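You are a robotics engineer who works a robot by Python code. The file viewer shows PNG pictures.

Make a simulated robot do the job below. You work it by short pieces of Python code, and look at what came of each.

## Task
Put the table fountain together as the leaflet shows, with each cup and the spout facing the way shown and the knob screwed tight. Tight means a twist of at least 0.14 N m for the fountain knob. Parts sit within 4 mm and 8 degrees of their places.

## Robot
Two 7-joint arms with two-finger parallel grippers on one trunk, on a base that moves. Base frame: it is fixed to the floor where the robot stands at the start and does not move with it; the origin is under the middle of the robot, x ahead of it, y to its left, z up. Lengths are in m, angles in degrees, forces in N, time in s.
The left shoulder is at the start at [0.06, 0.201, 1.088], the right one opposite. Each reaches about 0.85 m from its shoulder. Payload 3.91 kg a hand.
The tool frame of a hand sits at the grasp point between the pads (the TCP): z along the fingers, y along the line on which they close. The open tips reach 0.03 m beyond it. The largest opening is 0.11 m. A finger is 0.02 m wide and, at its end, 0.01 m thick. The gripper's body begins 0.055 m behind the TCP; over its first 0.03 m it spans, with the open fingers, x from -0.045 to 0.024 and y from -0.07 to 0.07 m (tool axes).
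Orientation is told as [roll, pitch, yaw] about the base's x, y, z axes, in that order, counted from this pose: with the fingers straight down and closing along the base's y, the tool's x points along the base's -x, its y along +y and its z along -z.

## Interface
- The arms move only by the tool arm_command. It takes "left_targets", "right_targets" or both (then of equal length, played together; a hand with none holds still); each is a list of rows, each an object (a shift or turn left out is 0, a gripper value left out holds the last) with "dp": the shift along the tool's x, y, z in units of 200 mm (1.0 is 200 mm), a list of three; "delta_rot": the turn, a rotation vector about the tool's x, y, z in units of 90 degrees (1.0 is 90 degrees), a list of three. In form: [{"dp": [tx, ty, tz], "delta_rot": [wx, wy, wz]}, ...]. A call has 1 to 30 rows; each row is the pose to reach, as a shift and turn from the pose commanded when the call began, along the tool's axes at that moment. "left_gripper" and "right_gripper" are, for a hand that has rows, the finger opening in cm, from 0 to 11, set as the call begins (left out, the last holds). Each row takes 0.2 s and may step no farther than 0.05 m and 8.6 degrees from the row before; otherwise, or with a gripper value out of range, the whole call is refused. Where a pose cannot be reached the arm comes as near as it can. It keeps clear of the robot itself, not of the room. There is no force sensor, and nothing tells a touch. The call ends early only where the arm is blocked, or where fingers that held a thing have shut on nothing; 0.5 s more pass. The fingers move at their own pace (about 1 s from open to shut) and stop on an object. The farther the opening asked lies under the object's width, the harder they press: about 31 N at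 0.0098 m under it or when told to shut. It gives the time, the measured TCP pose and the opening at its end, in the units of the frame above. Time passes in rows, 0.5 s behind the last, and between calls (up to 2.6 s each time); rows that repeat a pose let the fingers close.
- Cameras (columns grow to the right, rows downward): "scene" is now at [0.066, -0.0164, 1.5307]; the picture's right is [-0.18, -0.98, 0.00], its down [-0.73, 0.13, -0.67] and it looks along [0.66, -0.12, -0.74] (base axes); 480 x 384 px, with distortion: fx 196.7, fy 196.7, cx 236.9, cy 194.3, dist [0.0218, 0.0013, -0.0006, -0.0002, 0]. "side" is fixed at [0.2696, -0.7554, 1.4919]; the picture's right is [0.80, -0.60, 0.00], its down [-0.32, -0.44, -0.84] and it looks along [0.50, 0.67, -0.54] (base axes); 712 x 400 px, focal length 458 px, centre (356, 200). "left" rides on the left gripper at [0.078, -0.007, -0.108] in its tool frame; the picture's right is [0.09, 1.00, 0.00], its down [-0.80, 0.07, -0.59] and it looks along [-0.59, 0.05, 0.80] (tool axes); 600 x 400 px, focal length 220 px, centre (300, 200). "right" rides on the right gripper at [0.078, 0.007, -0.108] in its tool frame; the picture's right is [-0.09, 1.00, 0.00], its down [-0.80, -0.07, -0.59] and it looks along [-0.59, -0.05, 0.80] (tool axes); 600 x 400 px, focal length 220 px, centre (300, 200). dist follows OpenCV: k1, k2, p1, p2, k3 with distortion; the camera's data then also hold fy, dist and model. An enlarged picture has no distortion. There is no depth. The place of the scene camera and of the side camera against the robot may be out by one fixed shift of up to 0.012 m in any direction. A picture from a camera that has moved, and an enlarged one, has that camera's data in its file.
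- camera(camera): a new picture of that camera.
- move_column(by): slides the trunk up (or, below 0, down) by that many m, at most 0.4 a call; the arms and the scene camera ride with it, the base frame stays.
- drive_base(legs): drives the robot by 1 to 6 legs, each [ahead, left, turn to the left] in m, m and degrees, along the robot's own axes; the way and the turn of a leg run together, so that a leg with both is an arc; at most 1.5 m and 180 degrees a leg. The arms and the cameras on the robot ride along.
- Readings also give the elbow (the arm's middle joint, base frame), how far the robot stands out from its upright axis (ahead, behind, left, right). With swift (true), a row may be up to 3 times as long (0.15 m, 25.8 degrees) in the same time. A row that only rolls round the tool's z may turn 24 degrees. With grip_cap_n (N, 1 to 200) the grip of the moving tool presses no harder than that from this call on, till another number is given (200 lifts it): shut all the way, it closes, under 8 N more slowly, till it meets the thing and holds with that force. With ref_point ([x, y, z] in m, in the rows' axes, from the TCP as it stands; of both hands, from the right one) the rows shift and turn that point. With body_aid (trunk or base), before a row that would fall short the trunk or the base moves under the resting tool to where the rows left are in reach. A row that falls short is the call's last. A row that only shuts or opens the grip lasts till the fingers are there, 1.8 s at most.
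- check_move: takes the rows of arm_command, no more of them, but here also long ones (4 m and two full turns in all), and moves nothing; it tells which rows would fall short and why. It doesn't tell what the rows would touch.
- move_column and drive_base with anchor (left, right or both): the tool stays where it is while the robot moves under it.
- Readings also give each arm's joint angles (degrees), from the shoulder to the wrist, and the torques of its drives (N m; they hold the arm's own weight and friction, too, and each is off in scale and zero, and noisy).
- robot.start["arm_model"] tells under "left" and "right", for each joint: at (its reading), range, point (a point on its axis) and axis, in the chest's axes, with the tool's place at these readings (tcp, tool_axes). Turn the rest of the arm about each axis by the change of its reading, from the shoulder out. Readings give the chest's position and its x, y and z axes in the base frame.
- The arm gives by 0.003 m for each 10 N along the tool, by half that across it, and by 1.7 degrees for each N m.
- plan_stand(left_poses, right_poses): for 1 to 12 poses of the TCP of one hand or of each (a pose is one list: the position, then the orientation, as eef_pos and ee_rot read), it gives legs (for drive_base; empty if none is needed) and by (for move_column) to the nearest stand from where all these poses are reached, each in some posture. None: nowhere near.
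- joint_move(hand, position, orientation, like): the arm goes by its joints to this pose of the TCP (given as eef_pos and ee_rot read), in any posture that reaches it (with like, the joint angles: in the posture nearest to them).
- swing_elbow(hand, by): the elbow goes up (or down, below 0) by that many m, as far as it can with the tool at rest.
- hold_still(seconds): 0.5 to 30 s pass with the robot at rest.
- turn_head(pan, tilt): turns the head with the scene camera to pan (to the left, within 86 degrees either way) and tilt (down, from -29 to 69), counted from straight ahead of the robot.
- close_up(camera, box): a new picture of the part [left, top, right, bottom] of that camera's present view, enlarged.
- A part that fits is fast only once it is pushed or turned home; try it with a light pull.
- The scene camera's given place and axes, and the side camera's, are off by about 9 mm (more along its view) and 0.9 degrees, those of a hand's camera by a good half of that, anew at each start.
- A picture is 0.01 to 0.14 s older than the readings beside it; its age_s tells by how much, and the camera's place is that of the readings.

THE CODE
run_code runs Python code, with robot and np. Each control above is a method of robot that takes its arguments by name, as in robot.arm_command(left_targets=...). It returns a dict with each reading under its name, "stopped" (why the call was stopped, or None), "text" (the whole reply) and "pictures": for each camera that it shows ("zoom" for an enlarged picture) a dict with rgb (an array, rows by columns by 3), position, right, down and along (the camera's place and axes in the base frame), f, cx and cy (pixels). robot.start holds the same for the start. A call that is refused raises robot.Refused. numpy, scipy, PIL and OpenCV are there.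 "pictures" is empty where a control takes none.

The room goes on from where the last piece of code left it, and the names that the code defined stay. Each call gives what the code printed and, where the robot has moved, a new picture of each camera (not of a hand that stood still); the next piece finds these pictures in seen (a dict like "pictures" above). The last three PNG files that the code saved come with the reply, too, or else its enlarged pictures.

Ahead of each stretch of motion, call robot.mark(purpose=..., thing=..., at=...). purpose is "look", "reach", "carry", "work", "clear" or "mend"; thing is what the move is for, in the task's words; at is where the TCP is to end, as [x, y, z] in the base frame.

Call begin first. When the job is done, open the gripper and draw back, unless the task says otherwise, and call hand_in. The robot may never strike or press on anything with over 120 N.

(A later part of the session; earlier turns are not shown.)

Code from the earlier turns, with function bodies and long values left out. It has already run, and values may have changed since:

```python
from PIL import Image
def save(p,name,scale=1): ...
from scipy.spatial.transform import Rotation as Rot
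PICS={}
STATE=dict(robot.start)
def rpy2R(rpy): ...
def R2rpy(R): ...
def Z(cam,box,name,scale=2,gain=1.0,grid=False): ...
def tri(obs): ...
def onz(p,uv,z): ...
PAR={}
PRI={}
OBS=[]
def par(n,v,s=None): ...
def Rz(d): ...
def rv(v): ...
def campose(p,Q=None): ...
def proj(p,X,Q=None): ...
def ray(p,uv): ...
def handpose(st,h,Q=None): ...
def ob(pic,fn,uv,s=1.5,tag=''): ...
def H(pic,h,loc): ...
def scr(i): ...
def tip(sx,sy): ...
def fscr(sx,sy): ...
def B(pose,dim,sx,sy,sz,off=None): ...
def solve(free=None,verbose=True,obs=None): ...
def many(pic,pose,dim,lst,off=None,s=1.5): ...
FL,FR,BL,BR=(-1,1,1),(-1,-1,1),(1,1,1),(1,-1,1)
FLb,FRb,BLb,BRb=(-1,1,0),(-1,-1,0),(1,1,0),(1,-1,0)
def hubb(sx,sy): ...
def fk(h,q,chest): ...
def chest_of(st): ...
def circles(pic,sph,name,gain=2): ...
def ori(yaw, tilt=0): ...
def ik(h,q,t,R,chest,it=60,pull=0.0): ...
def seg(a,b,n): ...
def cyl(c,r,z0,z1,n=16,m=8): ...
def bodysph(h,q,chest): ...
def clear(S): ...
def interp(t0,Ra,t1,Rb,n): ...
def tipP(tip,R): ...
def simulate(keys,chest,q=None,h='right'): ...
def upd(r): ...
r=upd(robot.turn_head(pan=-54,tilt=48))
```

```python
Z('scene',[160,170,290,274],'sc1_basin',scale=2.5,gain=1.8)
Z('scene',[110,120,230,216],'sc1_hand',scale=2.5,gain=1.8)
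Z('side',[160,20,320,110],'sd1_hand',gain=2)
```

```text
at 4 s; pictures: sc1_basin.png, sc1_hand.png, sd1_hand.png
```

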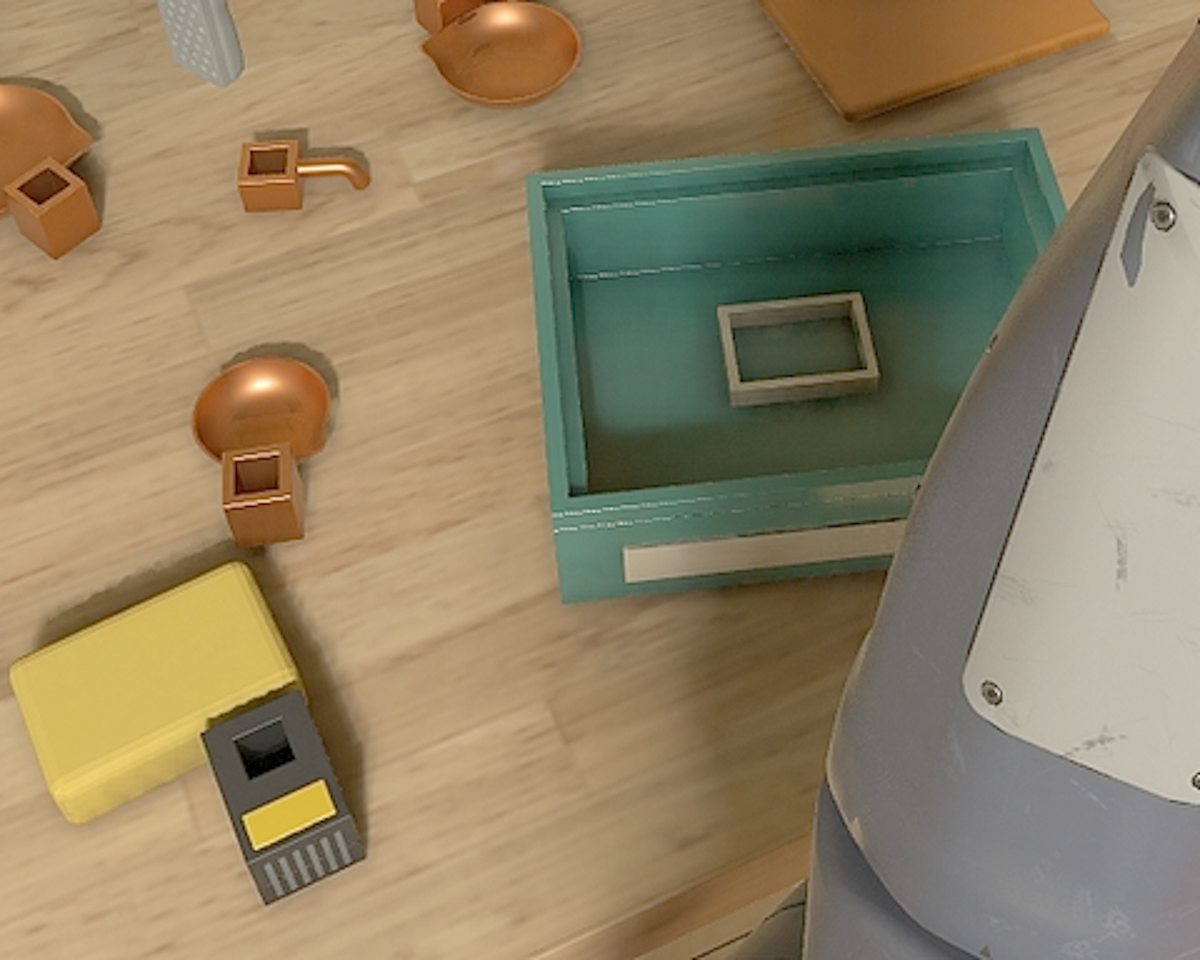

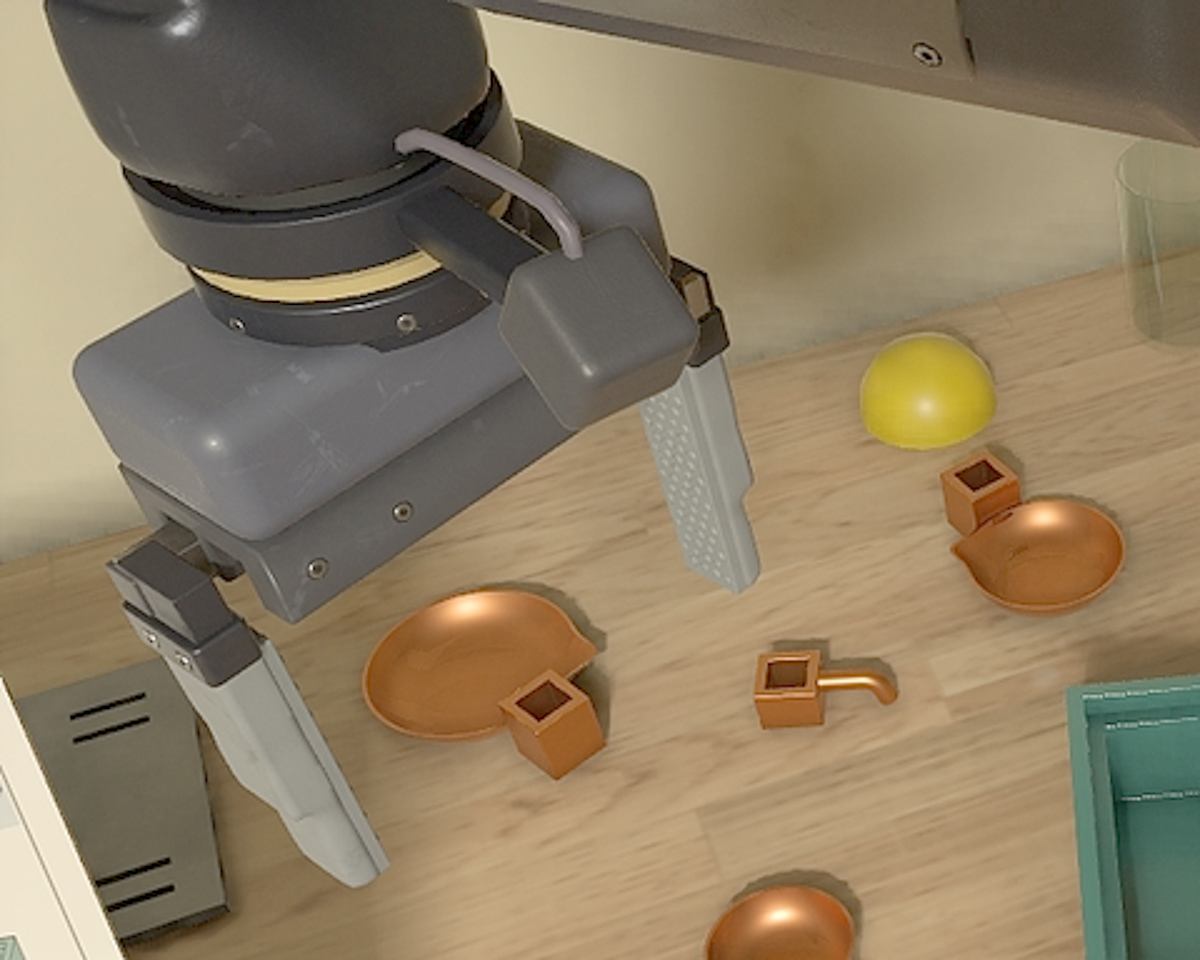

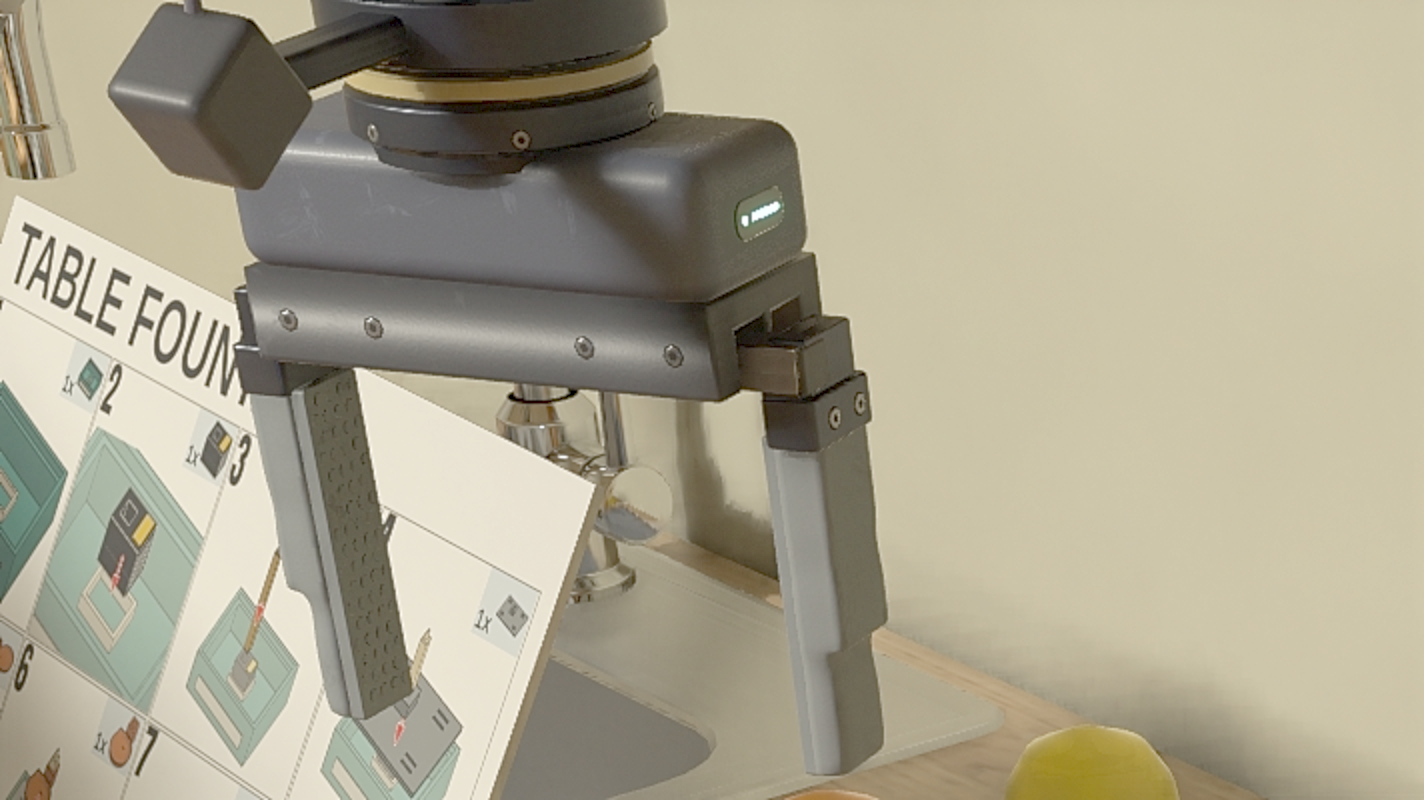

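```python
print('trunk corner',onz('sd_trunk',(652,290),.915),onz('sd_trunk',(710,500),.85))
for n in ['r_pump','r1_pump']:
    p=PICS[n];campose(p);st=p['state'];R=rpy2R(st['right_ee_rot']);print((p['position']-st['right_eef_pos'])@R,Rot.from_matrix(R.T@p['Rn']).as_rotvec(degrees=True))
par('cam_scene1',PAR['cam_scene'],[.01]*3+[.3]*3)
for n in['sc1_basin','sc1_hand','sc_trunk']: PICS[n]['cam']='scene1'
_Z=Z
def Z(cam,box,name,scale=2,gain=1.6):
    p=_Z(cam,box,name,scale,gain)
    if cam=='scene':p['cam']='scene1'
    return p
many('r1_pump','pump','pump_d',[(FR,(569,99)),(FL,(830,240)),(BR,(402,575)),(BL,(644,689))])
many('r1_pump','pump','sock_d',[(FR,(544,394)),(FL,(665,455)),(BR,(487,546)),(BL,(607,603))],'sock_o')
many('r1_basin','basin','basin_d',[(FL,(1035,163)),(BL,(703,773)),(FLb,(1109,170))])
many('r1_basin','basin','basin_i',[(FL,(988,164)),(BL,(686,738))])
many('r1_basin','basin','frame_d',[(FL,(629,209)),(BL,(563,376)),(BR,(288,166))],'frame_o')
many('r1_basin','basin','frame_i',[(FL,(606,210)),(BL,(553,349)),(BR,(313,166))],'frame_o')
many('r1_cups','cupS','cupS_d',[(FR,(777,73)),(FL,(844,127)),(BR,(731,138)),(BL,(797,187))])
many('r1_cups','cupL','cupL_d',[(FR,(698,573)),(FL,(759,571)),(BR,(705,618)),(BL,(766,617)),(FRb,(709,530)),(FLb,(767,528))])
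many('r1_cups','cupM','cupM_d',[(BL,(152,504)),(BR,(218,510)),(FL,(166,555)),(FR,(230,560)),(FRb,(267,518))])
many('r1_cups','plate','plate_d',[(FR,(1046,606))])
many('sc1_basin','basin','basin_d',[(FL,(552,515)),(BL,(527,174)),(BR,(1037,127)),(FLb,(562,603))],s=2)
many('sc1_basin','basin','frame_d',[(FL,(730,393)),(BL,(717,306)),(BR,(860,292)),(FR,(879,376))],'frame_o',s=2)
many('sc1_basin','pump','pump_d',[(BL,(201,735)),(BR,(299,689)),(FLb,(266,905)),(FRb,(365,856))],s=2)
many('sc1_basin','cupS','cupS_d',[(BL,(223,452)),(BR,(289,445)),(FL,(223,505)),(FR,(292,497)),(FRb,(304,539)),(FLb,(237,547))],s=2)
many('sc1_hand','cupL','cupL_d',[(BL,(499,703)),(BR,(550,670)),(FL,(538,733)),(FR,(590,699)),(FRb,(606,744)),(FLb,(557,780))],s=2)
many('sc1_hand','spout','spout_d',[(FL,(759,656)),(BL,(820,650)),(FR,(755,696)),(BR,(817,690))],s=2)
many('sc1_hand','cupM','cupM_d',[(FR,(940,474)),(FL,(985,450)),(BL,(1019,476)),(BR,(973,501))],s=2)
def hobs(pic,l,s=2.,h='right'):
    for loc,uv in l: ob(pic,H(pic,h,loc),uv,s)
hobs('sc1_hand',[(scr(2),(317,569)),(scr(1),(402,511)),(fscr(1,1),(184,661)),(fscr(-1,1),(152,638)),(tip(1,-1),(737,593)),(tip(-1,-1),(685,564))])
hobs('sd1_hand',[(scr(2),(288,320)),(scr(1),(373,327)),(scr(-1),(584,347)),(scr(-2),(673,356)),(fscr(1,-1),(836,418)),(fscr(-1,-1),(860,404)),(tip(1,1),(364,719)),(tip(-1,1),(414,693))],1.5)
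solve()
for k in PAR:
    if k[:2] in('n_','h_'): print(k,PAR[k])
Z('side',[135,55,225,145],'sd1_leaf')
```

```text
trunk corner [ 0.3856 -0.0128  0.915 ] [ 0.3835 -0.0237  0.85  ]
[ 0.0771  0.0068 -0.1075] [-27.4989 -30.0734  91.5605]
[ 0.0787  0.0047 -0.1073] [-27.6947 -30.189   91.4941]
cam_scene [-0.0019  0.0075  0.0055  0.1859  0.1607  0.6407] +- [0.0007 0.0009 0.001  0.0675 0.0731 0.0627]
cam_side [-0.0047 -0.0025  0.0068  0.3782  0.2144  0.1179] +- [0.0008 0.001  0.0012 0.0317 0.0466 0.0432]
cam_left [-0.004  -0.      0.0027 -0.0239  0.392   0.4016] +- [0.0005 0.0008 0.001  0.0839 0.0734 0.0747]
cam_right [-0.0029  0.0007  0.009  -0.1018 -0.1616  0.1056] +- [0.0005 0.0007 0.0009 0.0657 0.0545 0.0541]
zt [0.9121] +- [0.0011]
scr [ 0.0235  0.0252  0.0459 -0.0644] +- [0.0002 0.0001 0.0001 0.001 ]
tip [0.0097 0.0009 0.0295] +- [0.0001 0.0002 0.001 ]
fscr [ 0.0055  0.0163 -0.0489] +- [0.0001 0.0002 0.001 ]
basin [  0.6303  -0.1357 -11.7822] +- [0.0005 0.0004 0.0548]
basin_d [0.0845 0.1095 0.0602] +- [0.0002 0.0001 0.0002]
frame_o [0.0159 0.0041] +- [0.0002 0.0001]
frame_d [0.0222 0.0304 0.0176] +- [0.0001 0.0001 0.0002]
pump [0.5184 0.1013 8.705 ] +- [0.0004 0.0003 0.1011]
pump_d [0.0257 0.0177 0.0342] +- [0.0001 0.0001 0.0002]
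sock_o [ 0.0099 -0.    ] +- [0.0001 0.0001]
sock_d [0.0085 0.0344] +- [0.     0.0002]
frame_i [0.0184 0.0265 0.0175] +- [0.0001 0.0001 0.0003]
basin_i [0.078  0.1028 0.0605] +- [0.0002 0.0002 0.0003]
cupL [ 0.8275  0.151  31.7799] +- [0.0007 0.0005 0.4357]
cupM [   0.9067   -0.0484 -158.2083] +- [0.0008 0.0006 0.4921]
cupS [ 0.6449  0.0873 -8.3808] +- [0.0005 0.0004 0.3428]
spout [   0.8205    0.0551 -103.3278] +- [0.0007 0.0005 0.5068]
cupL_d [0.0126 0.0291] +- [0.0001 0.0002]
cupM_d [0.0126 0.0292] +- [0.0001 0.0003]
cupS_d [0.0127 0.0289] +- [0.0001 0.0002]
spout_d [0.0126 0.0192] +- [0.0001 0.0003]
hole_d [0.0084 0.029 ] +- [0.0001 0.0002]
plate [0.8455 0.392  7.4211] +- [0.0008 0.0008 0.1204]
plate_d [0.0764 0.1016 0.0049] +- [0.0002 0.0003 0.0003]
hub_o [-0.0138 -0.011 ] +- [0.0005 0.0007]
hub_d [0.0189 0.0212] +- [0.0001 0.0005]
phole_d [0.0084 0.0214] +- [0.0001 0.0005]
cam_scene1 [-0.0018  0.0076  0.0042  0.1585  0.1639  0.6475] +- [0.0011 0.001  0.0011 0.0744 0.1012 0.0836]
rms 0.5897887471857772
  bad l_pump [302. 337.] [-7.6349  0.0208]
  bad sc_leafR [569. 341.] [-1.8259 -5.5251]
n_scene_0.0 [-0.      0.     -0.      0.0008 -0.0007 -0.0017]
n_right_0.0 [-0.0003 -0.0001  0.0002  0.0046  0.0022  0.0017]
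n_left_0.0 [ 0.     -0.     -0.      0.0052  0.0002 -0.0008]
h_right_0.0 [-0.0001  0.0004  0.0002 -0.0245 -0.0047  0.0286]
h_left_0.0 [-0.0001 -0.0002  0.0002 -0.0675  0.0068  0.0487]
n_right_3.9 [ 0.0002  0.0003 -0.0002 -0.0025 -0.0057 -0.0035]
n_scene1_3.9 [-0.      0.      0.      0.0003  0.0004  0.0006]
h_right_3.9 [ 0.0004 -0.0005 -0.0003 -0.0301 -0.0134  0.0513]
at 4 s; pictures: sd1_leaf.png
```

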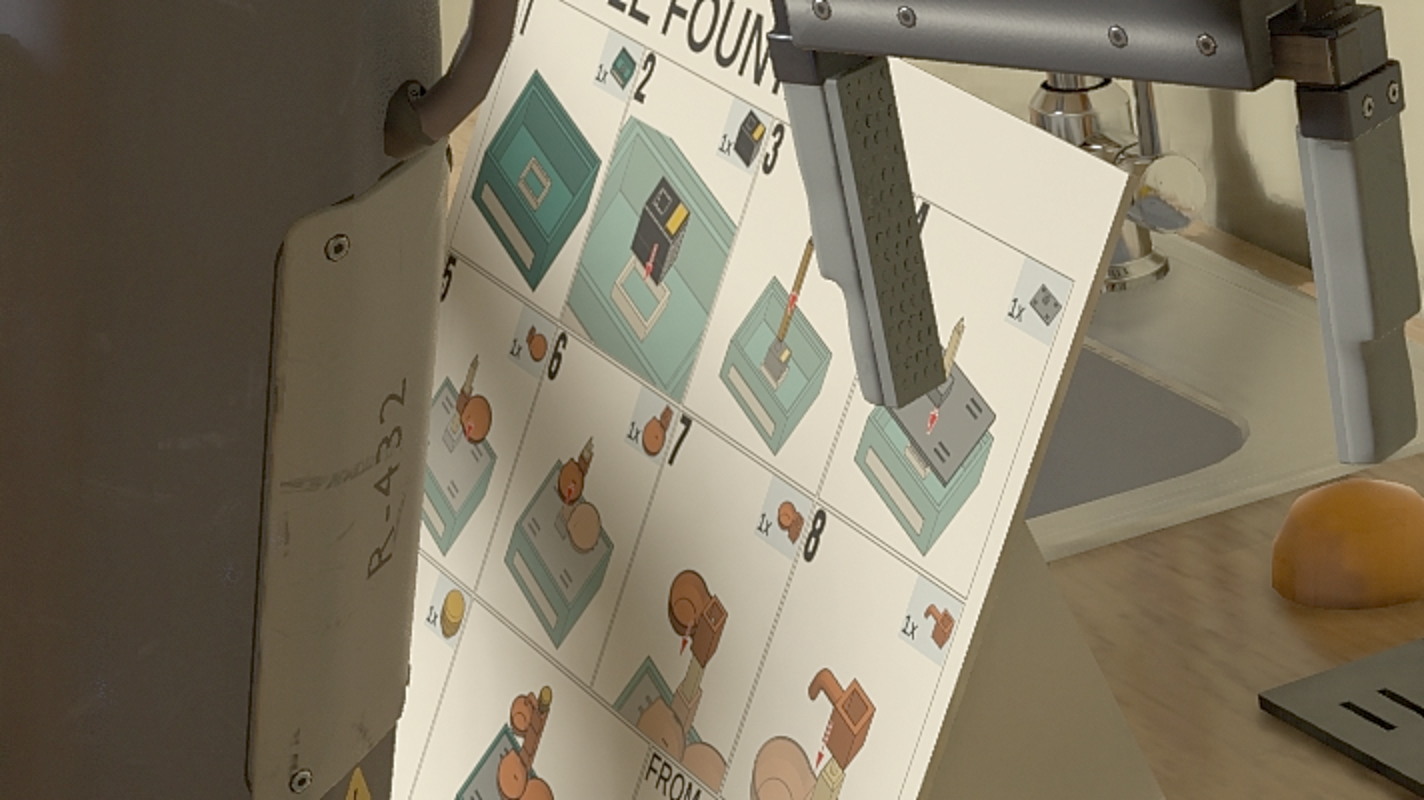

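```python
M0t=np.array([.0782,.007,-.1076]);M0R=rv([-27.6,-30.13,91.53])
def Rnom(p):
    if 'Rn' not in p:
        u,s,vt=np.linalg.svd(np.array([p['right'],p['down'],p['along']]).T); p['Rn']=u@vt
    return p['Rn']
def campose(p,Q=None):
    Q=Q or PAR
    if isinstance(p,str): p=PICS[p]
    c=Q['cam_'+p['cam']]
    if p['cam']=='right':
        th,Rh=handpose(p['state'],'right',Q); R=Rh@M0R; return th+Rh@M0t+R@c[:3],R@rv(c[3:])
    R=Rnom(p); t=p['position']+R@c[:3]; R=R@rv(c[3:])
    k='n_%s_%.1f'%(p['cam'],p['state']['clock'])
    if k in Q: t=t+Q[k][:3]; R=rv(Q[k][3:])@R
    return t,R
HS=[.0008]*3+[.15]*3
def need(p):
    c=p['state']['clock']
    if p['cam'] not in('side','right'):
        k='n_%s_%.1f'%(p['cam'],c)
        if k not in PAR: par(k,np.zeros(6),[.0006]*3+[.1]*3)
    k='h_right_%.1f'%c
    if k not in PAR: par(k,np.zeros(6),HS)
def ob(pic,fn,uv,s=1.5,tag=''):
    need(PICS[pic]); OBS.append((pic,fn,np.array(uv,float),s,tag))
for k in list(PAR):
    if k.startswith('n_right'): del PAR[k],PRI[k]
    elif k.startswith(('h_','n_')): PRI[k]=(np.zeros(6),np.array(HS))
solve()
def camhand(p):
    R=Rnom(p)@M0R.T;t=p['position']-R@M0t;st=p['state']
    return np.r_[t-st['right_eef_pos'],Rot.from_matrix(R@rpy2R(st['right_ee_rot']).T).as_rotvec(degrees=True)]
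for k in PAR:
    if k[:2] in('n_','h_'): print(k,PAR[k])
print(camhand(PICS['r_pump']),camhand(PICS['r1_pump']))

CMD={'right':(np.array(STATE['right_eef_pos']),rpy2R(STATE['right_ee_rot']))}
def plan(way,start=None,smooth=2.5,h='right'):
    # way: (t,R[,step per row[,deg per row]]) ; returns rows as world poses, eased and blended
    t,R=start or CMD[h];K=10;T=[t];Qs=[Rot.from_matrix(R).as_quat()]
    for w in way:
        v=w[2] if len(w)>2 else .04; a=w[3] if len(w)>3 else 8.0
        ang=np.degrees(Rot.from_matrix(w[1]@R.T).magnitude())
        n=max(1,int(np.ceil(K*max(np.linalg.norm(w[0]-t)/v,ang/a))))
        for ti,Ri in interp(t,R,np.array(w[0],float),w[1],n):
            q=Rot.from_matrix(Ri).as_quat();T.append(ti);Qs.append(q if q@Qs[-1]>0 else -q)
        t,R=np.array(w[0],float),w[1]
    A=np.c_[np.array(T),np.array(Qs)];m=max(1,int(smooth*K))
    A=np.r_[np.repeat(A[:1],m-1,0),A,np.repeat(A[-1:],m-1,0)]
    A=np.stack([np.convolve(A[:,i],np.ones(m)/m,'valid') for i in range(7)],1)
    n=int(np.ceil((len(A)-1)/K));s=np.linspace(0,len(A)-1,n+1)[1:]
    A=np.stack([np.interp(s,np.arange(len(A)),A[:,i]) for i in range(7)],1)
    return [(a[:3],Rot.from_quat(a[3:]).as_matrix()) for a in A]
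def rows_of(path,start):
    t0,Ra=start
    return [{'dp':[float(x) for x in (t-t0)@Ra/.2],'delta_rot':[float(x) for x in Rot.from_matrix(Ra.T@R).as_rotvec(degrees=True)/90]} for t,R in path]
def preview(path,h='right',held=None,check=True,q=None,every=4):
    q=np.array(STATE[h+'_joint angles'] if q is None else q);ch=chest_of(STATE);best={}
    for i,(t,R) in enumerate(path):
        q,e=ik(h,q,t,R,ch);S=bodysph(h,q,ch)
        if held is not None: S=np.r_[S,np.c_[held[:,:3]@R.T+t,held[:,3]]]
        for k,v in clear(S).items():
            if v<best.get(k,(.1,))[0]:best[k]=(v,i)
        if i%every==0 or i==len(path)-1: print(i,t.round(3),q.round().astype(int),'e%.3f'%e)
    print(len(path),'rows; clearances',best)
    if check: print(robot.check_move(**{h+'_targets':rows_of(path[:30],CMD[h])})['text'])
    return q
LOG=[]
def go(path,grip=None,h='right',quiet=False,**kw):
    n=int(np.ceil(len(path)/30))
    for ch in np.array_split(np.arange(len(path)),n):
        part=[path[i] for i in ch];a={h+'_targets':rows_of(part,CMD[h])};a.update(kw)
        if grip is not None:a[h+'_gripper']=grip
        r=upd(robot.arm_command(**a));CMD[h]=part[-1];LOG.append((CMD[h],dict(STATE)))
        if r['stopped']:
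            print('STOPPED',r['text']);raise RuntimeError('stopped')
    if not quiet: report(h)
    return r
def report(h='right'):
    t,R=CMD[h];S=STATE
    print('t',S['clock'],'pos',S[h+'_eef_pos'],S[h+'_ee_rot'],'err mm',((S[h+'_eef_pos']-t)*1000).round(1),'deg',Rot.from_matrix(rpy2R(S[h+'_ee_rot'])@R.T).as_rotvec(degrees=True).round(2),'gap',S[h+'_finger_gap'])
    print('  q',S[h+'_joint angles'],'tq',S[h+'_joint torques'],'elbow',S[h+'_elbow'],'chest z',S['chest position'][2])
zt=PAR['zt'][0];UP=np.array([0,0,1.])
pp=PAR['pump'];Rg=ori(pp[2]);tipg=np.array([pp[0],pp[1],zt+.016])
tg,_=tipP(tipg,Rg)
path=plan([(tg+UP*.10,Rg),(tg+UP*.04,Rg,.03)]);preview(path)
```

```text
cam_scene [-0.0021  0.0075  0.0046  0.1703  0.1929  0.6253] +- [0.0012 0.0013 0.0015 0.1569 0.1618 0.1592]
cam_side [-0.0049 -0.0029  0.0059  0.3428  0.2391  0.1255] +- [0.0013 0.0012 0.0018 0.0377 0.0716 0.0542]
cam_left [-0.0034 -0.0001  0.0024 -0.0273  0.3515  0.384 ] +- [0.0011 0.0011 0.0013 0.1603 0.1597 0.1624]
cam_right [-0.0036  0.0013  0.0094 -0.0265 -0.2142  0.1598] +- [0.0001 0.0006 0.0009 0.0944 0.0554 0.0476]
zt [0.9118] +- [0.0012]
scr [ 0.0236  0.0252  0.046  -0.0645] +- [0.0003 0.0001 0.0001 0.001 ]
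tip [0.0097 0.001  0.0296] +- [0.0001 0.0002 0.001 ]
fscr [ 0.0055  0.0163 -0.0489] +- [0.0001 0.0002 0.001 ]
basin [  0.6303  -0.1359 -11.7975] +- [0.0007 0.0007 0.0793]
basin_d [0.0845 0.1097 0.0604] +- [0.0002 0.0002 0.0002]
frame_o [0.0159 0.004 ] +- [0.0002 0.0001]
frame_d [0.0223 0.0305 0.0178] +- [0.0001 0.0001 0.0002]
pump [0.5183 0.1014 8.6776] +- [0.0006 0.0005 0.1158]
pump_d [0.0257 0.0177 0.0343] +- [0.0001 0.0001 0.0002]
sock_o [0.0099 0.    ] +- [0.0001 0.0001]
sock_d [0.0085 0.0345] +- [0.     0.0002]
frame_i [0.0184 0.0265 0.0178] +- [0.0001 0.0001 0.0003]
basin_i [0.0781 0.103  0.0607] +- [0.0002 0.0002 0.0003]
cupL [ 0.8277  0.1509 31.7811] +- [0.0011 0.0008 0.4394]
cupM [   0.907    -0.0487 -158.2252] +- [0.0012 0.0008 0.4949]
cupS [ 0.6449  0.0872 -8.3948] +- [0.0007 0.0006 0.3468]
spout [   0.8206    0.0549 -103.3459] +- [0.001  0.0007 0.5101]
cupL_d [0.0126 0.029 ] +- [0.0001 0.0002]
cupM_d [0.0126 0.0292] +- [0.0001 0.0003]
cupS_d [0.0127 0.0289] +- [0.0001 0.0002]
spout_d [0.0126 0.0192] +- [0.0001 0.0003]
hole_d [0.0084 0.029 ] +- [0.0001 0.0002]
plate [0.8456 0.3917 7.4123] +- [0.0012 0.0011 0.1321]
plate_d [0.0765 0.1015 0.0048] +- [0.0002 0.0004 0.0003]
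hub_o [-0.0138 -0.0109] +- [0.0005 0.0007]
hub_d [0.0189 0.0211] +- [0.0002 0.0005]
phole_d [0.0084 0.0214] +- [0.0001 0.0005]
cam_scene1 [-0.0017  0.0076  0.0039  0.1593  0.1772  0.6581] +- [0.0014 0.0013 0.0015 0.1424 0.1533 0.1489]
rms 0.577157607823112
  bad l_pump [302. 337.] [-7.3224 -0.0248]
  bad sc_leafR [569. 341.] [-1.3148 -5.4728]
n_scene_0.0 [-0.      0.     -0.      0.0061 -0.0059 -0.0158]
n_left_0.0 [ 0.0001 -0.0001 -0.0001  0.0437  0.0014 -0.0083]
h_right_0.0 [-0.0004  0.0003  0.0005 -0.0481  0.032   0.0272]
h_left_0.0 [-0.0002  0.0003  0.0001 -0.0854  0.0376  0.0604]
n_scene1_3.9 [-0.      0.      0.      0.0017  0.0034  0.0014]
h_right_3.9 [ 0.0006 -0.0005 -0.0004 -0.0726 -0.0797  0.0638]
[ 0.0009 -0.0003 -0.0002 -0.0178  0.1019 -0.0204] [ 0.001  -0.002  -0.0002  0.067  -0.0745  0.0239]
0 [0.587 0.111 1.185] [  5   1  17  96 -20  87  16] e0.000
4 [0.529 0.103 1.074] [  6  -2  17 121 -21  66  44] e0.000
8 [0.518 0.101 0.998] [  7   6  15 131 -28  50  55] e0.000
9 rows; clearances {'leaflet': (0.086, 8)}
every row is in reach
at 4 s; pictures: scene, side
```

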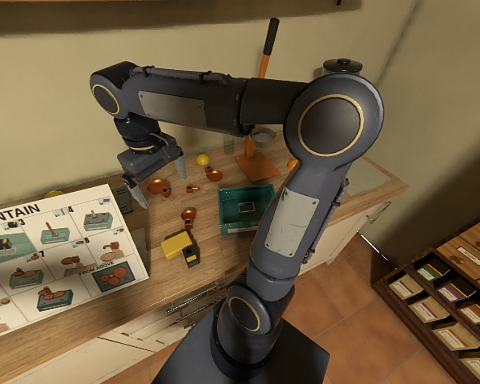

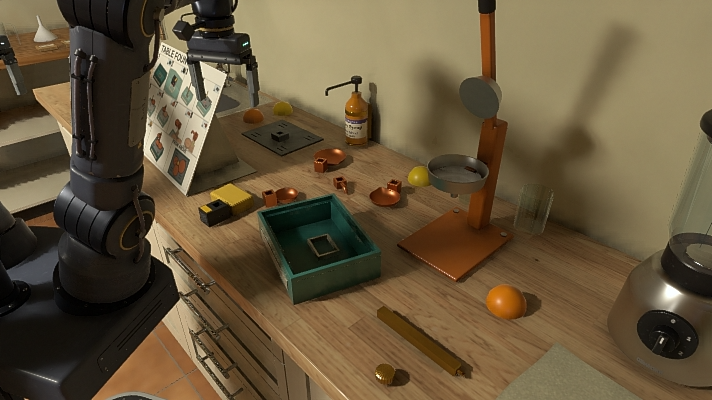

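```python
robot.mark(purpose='reach',thing='pump',at=tg.tolist())
go(path,grip=5.6)
Z('right',[180,60,420,220],'r2_pump')
Z('side',[150,130,310,240],'sd2_pump',gain=2)
```

```text
t 6.7 pos [0.5184, 0.0992, 0.9967] [0.1, -0.1, 8.7] err mm [ 0.1 -2.2 -1.1] deg [ 0.11 -0.08  0.02] gap 0.0556
  q [6.8, 5.4, 14.3, 131.2, -28.3, 49.7, 54.2] tq [-1.94, -6.43, 1.78, -4.01, 0.01, -0.01, -0.01] elbow [0.4097, -0.1136, 1.4027] chest z 1.0879
at 7 s; pictures: scene, right, side, r2_pump.png, sd2_pump.png
```

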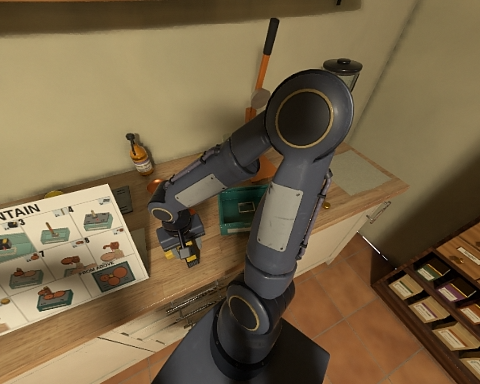

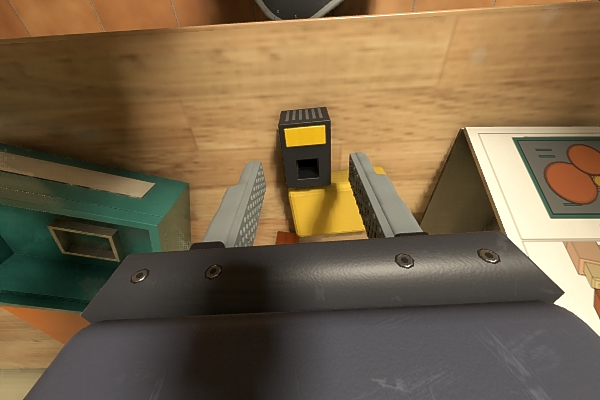

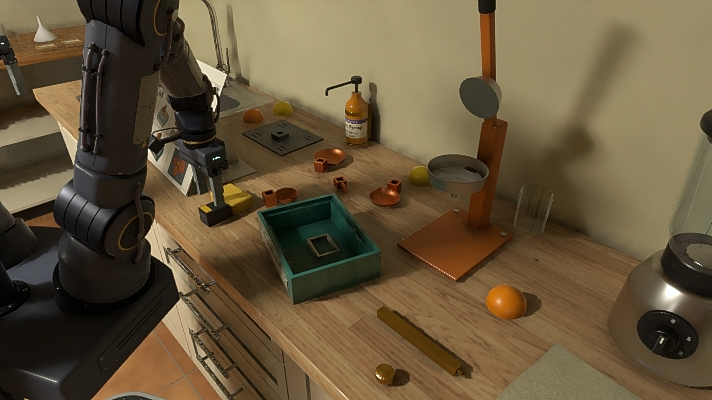

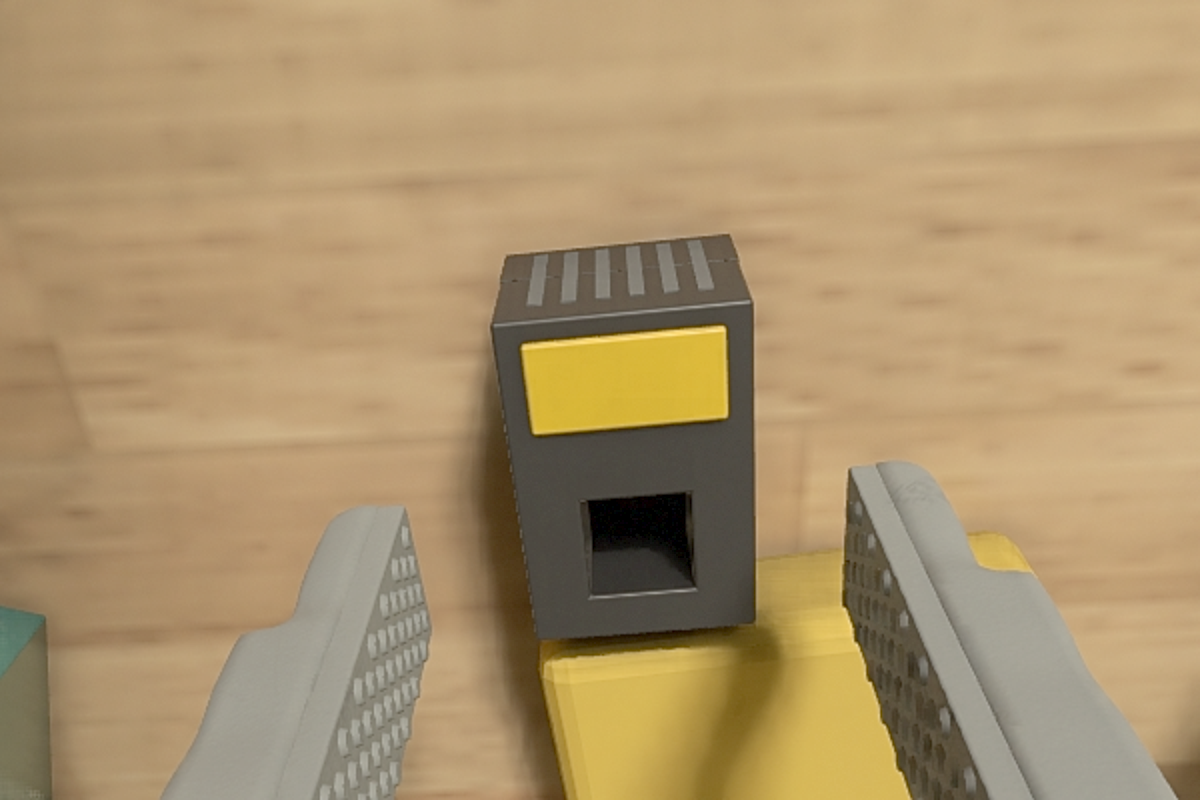

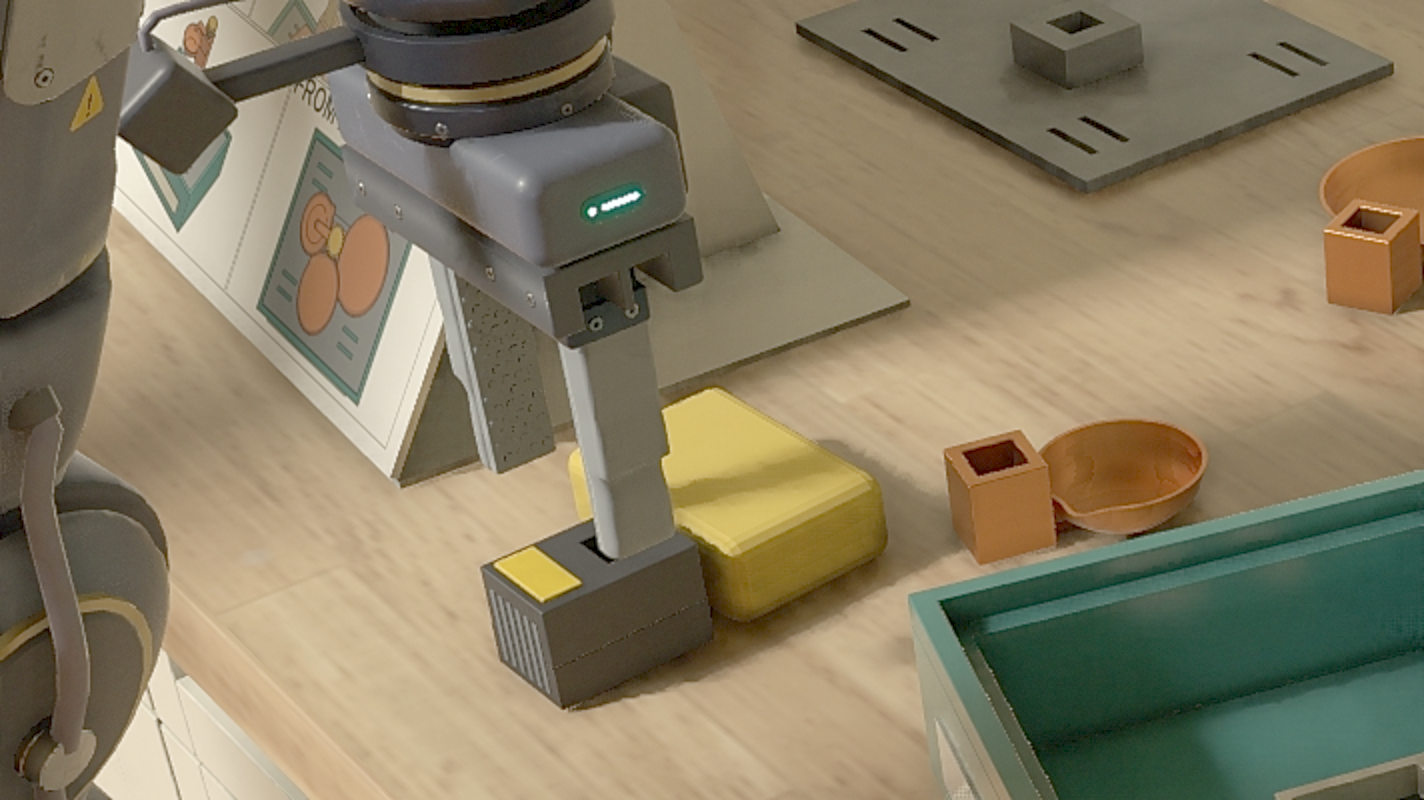

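```python
many('r2_pump','pump','pump_d',[(FR,(491,326)),(FL,(753,301)),(BR,(537,640)),(BL,(756,623)),(FRb,(505,255)),(FLb,(730,233))])
many('r2_pump','pump','sock_d',[(FR,(581,500)),(FL,(692,491)),(BR,(589,598)),(BL,(696,590))],'sock_o')
hobs('r2_pump',[(tip(1,-1),(405,506)),(tip(1,1),(849,467))])
hobs('sd2_pump',[(scr(2),(361,188)),(scr(1),(398,213)),(scr(-1),(490,273)),(scr(-2),(530,299)),(fscr(1,-1),(596,324)),(fscr(-1,-1),(632,311)),(tip(1,1),(499,475)),(tip(-1,1),(556,451))],1.5)
solve(verbose=False)
def hnow(): 
    t,R=handpose(dict(STATE),'right');c=CMD['right']
    print('true hand',t,R2rpy(R),'minus cmd mm',((t-c[0])*1000).round(1),Rot.from_matrix(R@c[1].T).as_rotvec(degrees=True).round(2));return t,R
hnow();print(PAR['pump'],PAR['zt'],PAR['cam_right'],camhand(PICS['r2_pump']))
```

```text
rms 0.5776035111681135
  bad l_pump [302. 337.] [-7.3008 -0.022 ]
  bad sc_leafR [569. 341.] [-1.3155 -5.4803]
true hand [0.5182 0.0999 0.9965] [ 0.0469 -0.166   8.7187] minus cmd mm [-0.2 -1.5 -1.4] [ 0.07 -0.16  0.04]
[0.5185 0.1011 8.6524] [0.912] [-0.0036  0.0012  0.0095 -0.0466 -0.2094  0.1592] [-0.0009  0.0007  0.0004  0.066  -0.0517 -0.1023]
at 7 s; pictures: none, as the robot has not moved
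```

```python
CMD['right']=hnow()
zt=PAR['zt'][0];pp=PAR['pump'];Rg=ori(pp[2]);tg,_=tipP([pp[0],pp[1],zt+.016],Rg)
go(plan([(tg,Rg,.02)],smooth=2))
go([CMD['right']],grip=0)
Z('right',[220,110,400,230],'r3_pump')
Z('side',[150,130,310,240],'sd3_pump',gain=2)
```

```text
true hand [0.5182 0.0999 0.9965] [ 0.0469 -0.166   8.7187] minus cmd mm [-0.2 -1.5 -1.4] [ 0.07 -0.16  0.04]
t 7.9 pos [0.5189, 0.1016, 0.9595] [0.1, 0.1, 8.6] err mm [0.4 0.5 1.5] deg [ 0.08  0.11 -0.05] gap 0.0556
  q [7.2, 11.7, 12.0, 133.5, -34.5, 42.2, 59.2] tq [-2.62, -6.44, 1.88, -3.82, -0.11, 0.03, 0.06] elbow [0.4377, -0.0928, 1.3942] chest z 1.0879
t 9.2 pos [0.5193, 0.1021, 0.9598] [0.0, 0.1, 8.7] err mm [0.8 1.  1.8] deg [-0.02  0.1   0.05] gap 0.0354
  q [7.1, 11.8, 12.0, 133.3, -34.5, 42.4, 59.0] tq [-1.94, -6.72, 1.47, -3.49, -0.06, -0.01, -0.01] elbow [0.4409, -0.095, 1.3974] chest z 1.0879
at 9 s; pictures: scene, right, side, r3_pump.png, sd3_pump.png
```

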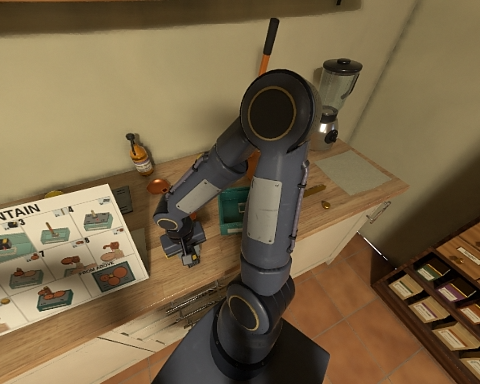

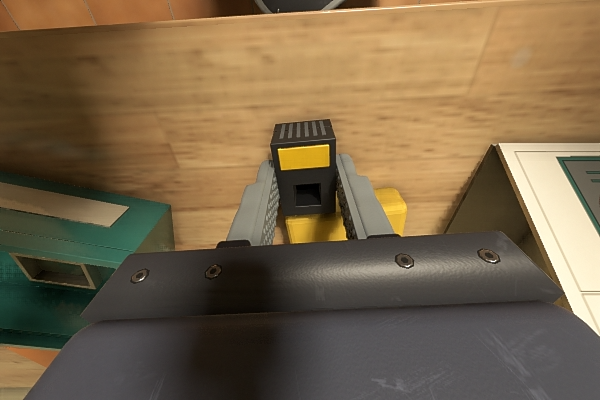

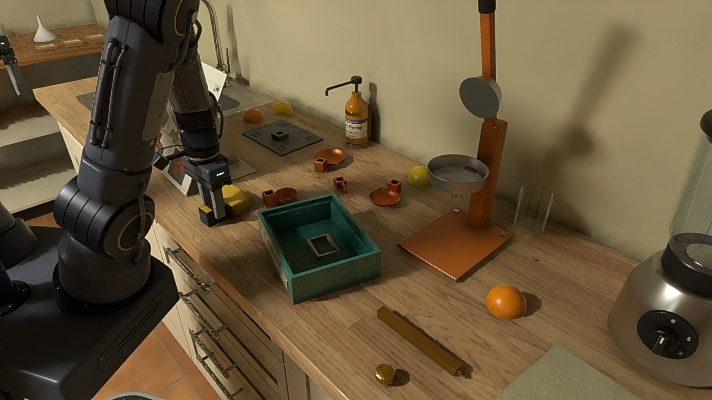

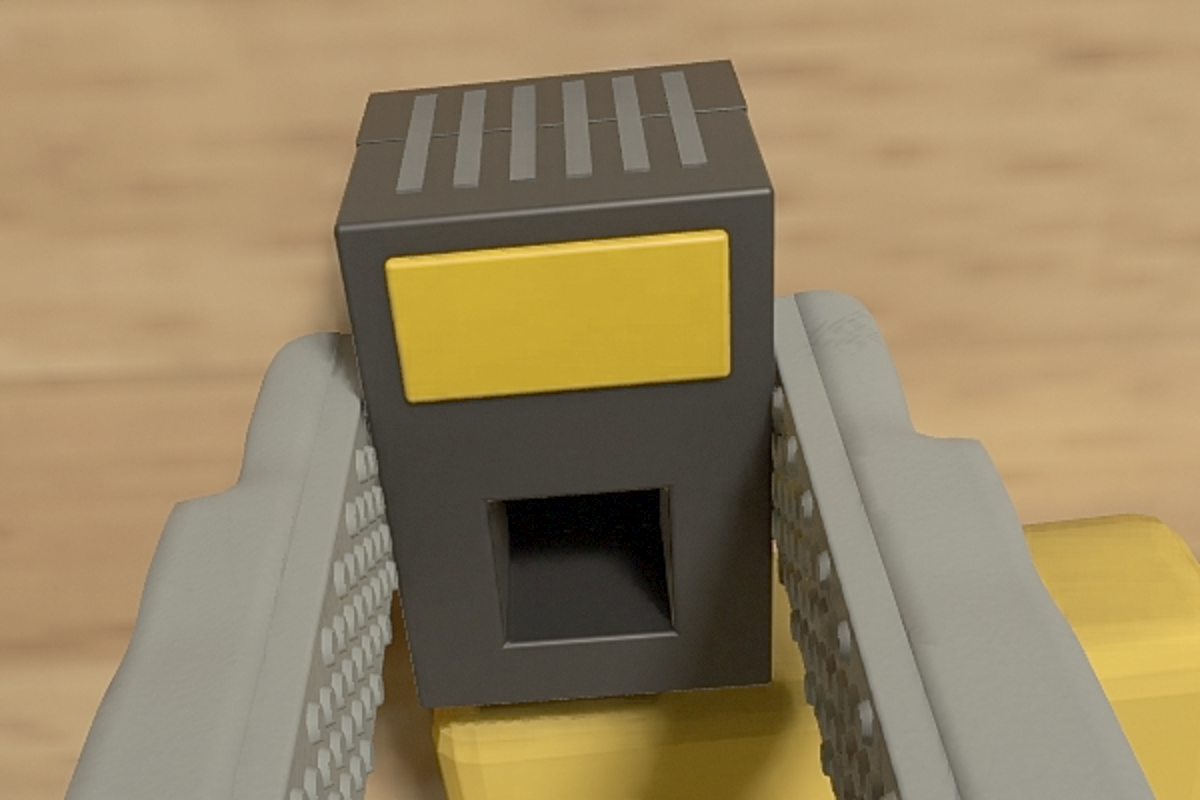

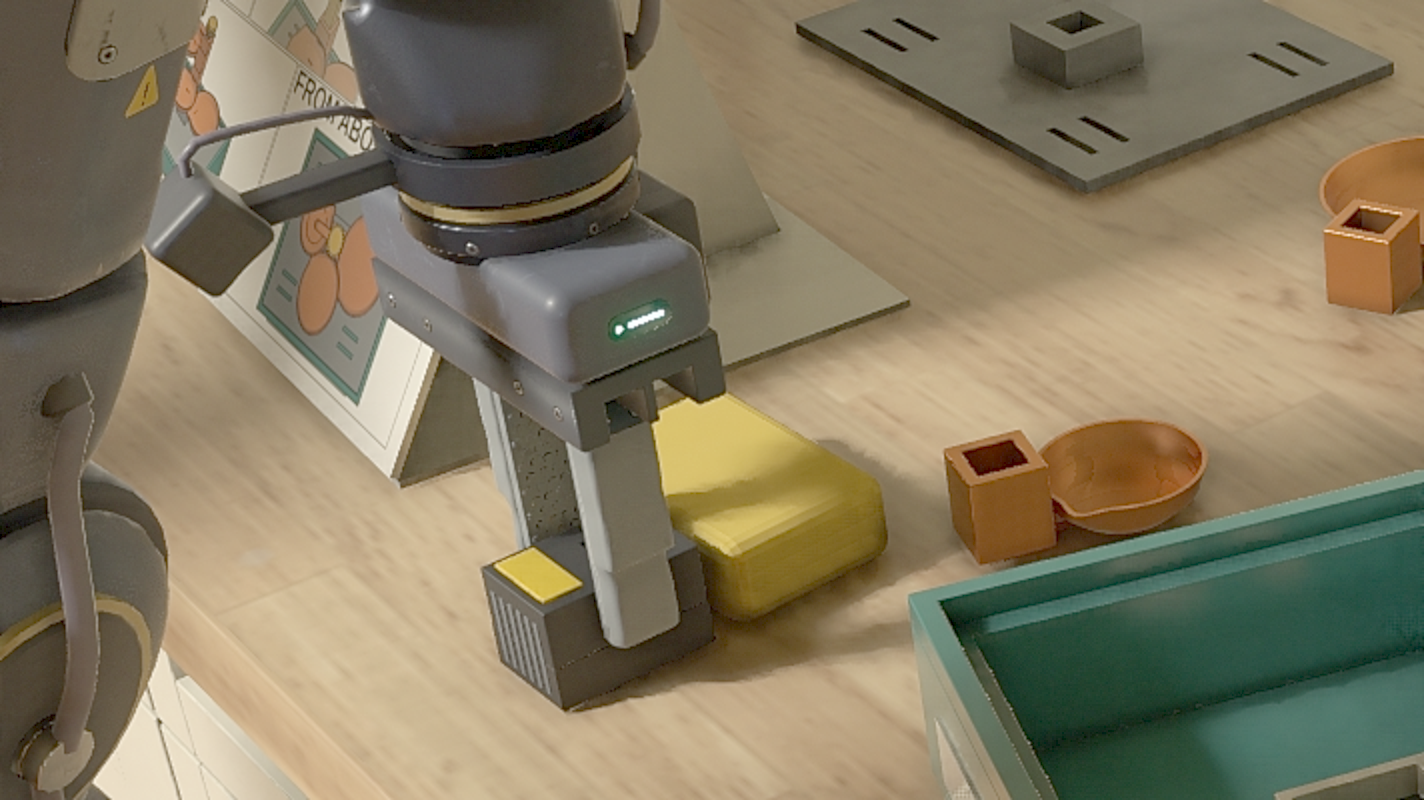

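```python
G0={}
def grab(name,tobj,Robj,th,Rh,sig=(.002,1.5)):
    G0[name]=Rh.T@Robj; par(name,np.r_[(tobj-th)@Rh,0,0,0],[sig[0]]*3+[sig[1]]*3)
def inhand(name,Q=None):
    g=(Q or PAR)[name];return g[:3],rv(g[3:])@G0[name]
def corner(dim,s,off=None):
    def f(Q):
        d=Q[dim];l=np.array([s[0]*d[0],s[1]*(d[1] if len(d)==3 else d[0]),s[2]*d[-1]])
        if off:l[:2]+=Q[off]
        return l
    return f
def hpt(pic,name,f,uv,s=1.5):
    def loc(Q,g):
        t,R=inhand(name,Q);return t+R@np.array(f(Q))
    ob(pic,H(pic,'right',loc),uv,s)
def hmany(pic,name,dim,lst,off=None,s=1.5):
    for c,uv in lst: hpt(pic,name,corner(dim,c,off),uv,s)
def hand_for(name,tobj,Robj):
    t,R=inhand(name);Rh=Robj@R.T;return np.array(tobj)-Rh@t,Rh
def objnow(name,st=None):
    th,Rh=handpose(st or dict(STATE),'right');t,R=inhand(name);return th+Rh@t,Rh@R
def eul(R): return Rot.from_matrix(R).as_euler('xyz',degrees=True)
def bas(l,key='basin'): b=PAR[key];return np.array([b[0],b[1],PAR['zt'][0]])+Rz(b[2])@np.array(l,float)
grab('g_pump',np.array([pp[0],pp[1],zt]),Rz(pp[2]),tg,Rg)
hmany('r3_pump','g_pump','pump_d',[(FR,(334,228)),(FL,(774,189)),(BR,(420,709)),(BL,(772,683)),(FRb,(370,94)),(FLb,(731,59))],s=2)
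hmany('r3_pump','g_pump','sock_d',[(FR,(486,500)),(FL,(671,486)),(BR,(503,647)),(BL,(679,635))],'sock_o',s=2)
hmany('sd3_pump','g_pump','pump_d',[(FL,(481,567)),(FR,(543,615)),(FRb,(564,711)),(BRb,(714,640)),(FLb,(502,660))])
hobs('sd3_pump',[(scr(2),(391,300)),(scr(1),(428,325)),(scr(-1),(518,387)),(scr(-2),(557,413))],1.5)
solve(['g_pump','h_right_9.2'],obs=[o for o in OBS if o[0] in('r3_pump','sd3_pump')]);hnow();t,R=objnow('g_pump');print(t,eul(R))
fo=PAR['frame_o'];Rp=Rz(PAR['basin'][2]+90)
t1,R1=hand_for('g_pump',bas([*fo,.0178+.005]),Rp)
c=CMD['right'][0]
path=plan([(c+[-.003,0,.035],Rg,.025),(c+[.015,-.035,.095],ori(22)),(np.r_[t1[:2],c[2]+.095],R1),(t1,R1,.025)])
preview(path)
robot.mark(purpose='carry',thing='pump',at=(t1-UP*.016).tolist())
go(path)
Z('right',[200,80,425,230],'r4_pump',gain=2)
Z('side',[270,205,390,273],'sd4_pump',gain=2.2)
Z('scene',[212,175,292,239],'sc4_pump',scale=2.5,gain=2.2)
```

```text
g_pump [ 0.0011  0.      0.0475 -0.0356 -0.1264  0.0052] +- [0.0002 0.0002 0.0002 0.289  0.2275 0.1654]
rms 0.5901656662580748
true hand [0.5197 0.1016 0.9593] [-0.0288  0.0821  8.6981] minus cmd mm [1.2 0.5 1.3] [-0.04  0.08  0.05]
[0.5185 0.1015 0.9118] [ 0.0067 -0.0443  8.6928]
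0 [0.518 0.101 0.963] [  7  11  12 133 -34  43  59] e0.000
4 [0.541 0.053 1.048] [ 12  -5  11 126 -22  61  21] e0.000
8 [ 0.603 -0.056  1.053] [ 20  -7  -7 118 -21  61 -38] e0.000
12 [ 0.647 -0.134  1.025] [ 26   1 -19 110 -17  56 -79] e0.000
15 [ 0.647 -0.134  0.982] [ 28   6 -20 112 -15  48 -81] e0.000
16 rows; clearances {'leaflet': (0.077, 0)}
every row is in reach
t 12.9 pos [0.6471, -0.1338, 0.9823] [-0.1, 0.2, 78.1] err mm [0.1 0.5 0. ] deg [-0.09 -0.05 -0.1 ] gap 0.0354
  q [26.7, 6.1, -21.0, 112.5, -15.5, 47.7, -80.6] tq [-2.16, -8.97, 1.29, -4.93, -0.07, -0.02, 0.06] elbow [0.4146, -0.1239, 1.3977] chest z 1.0883
at 13 s; pictures: scene, right, side, r4_pump.png, sd4_pump.png, sc4_pump.png
```

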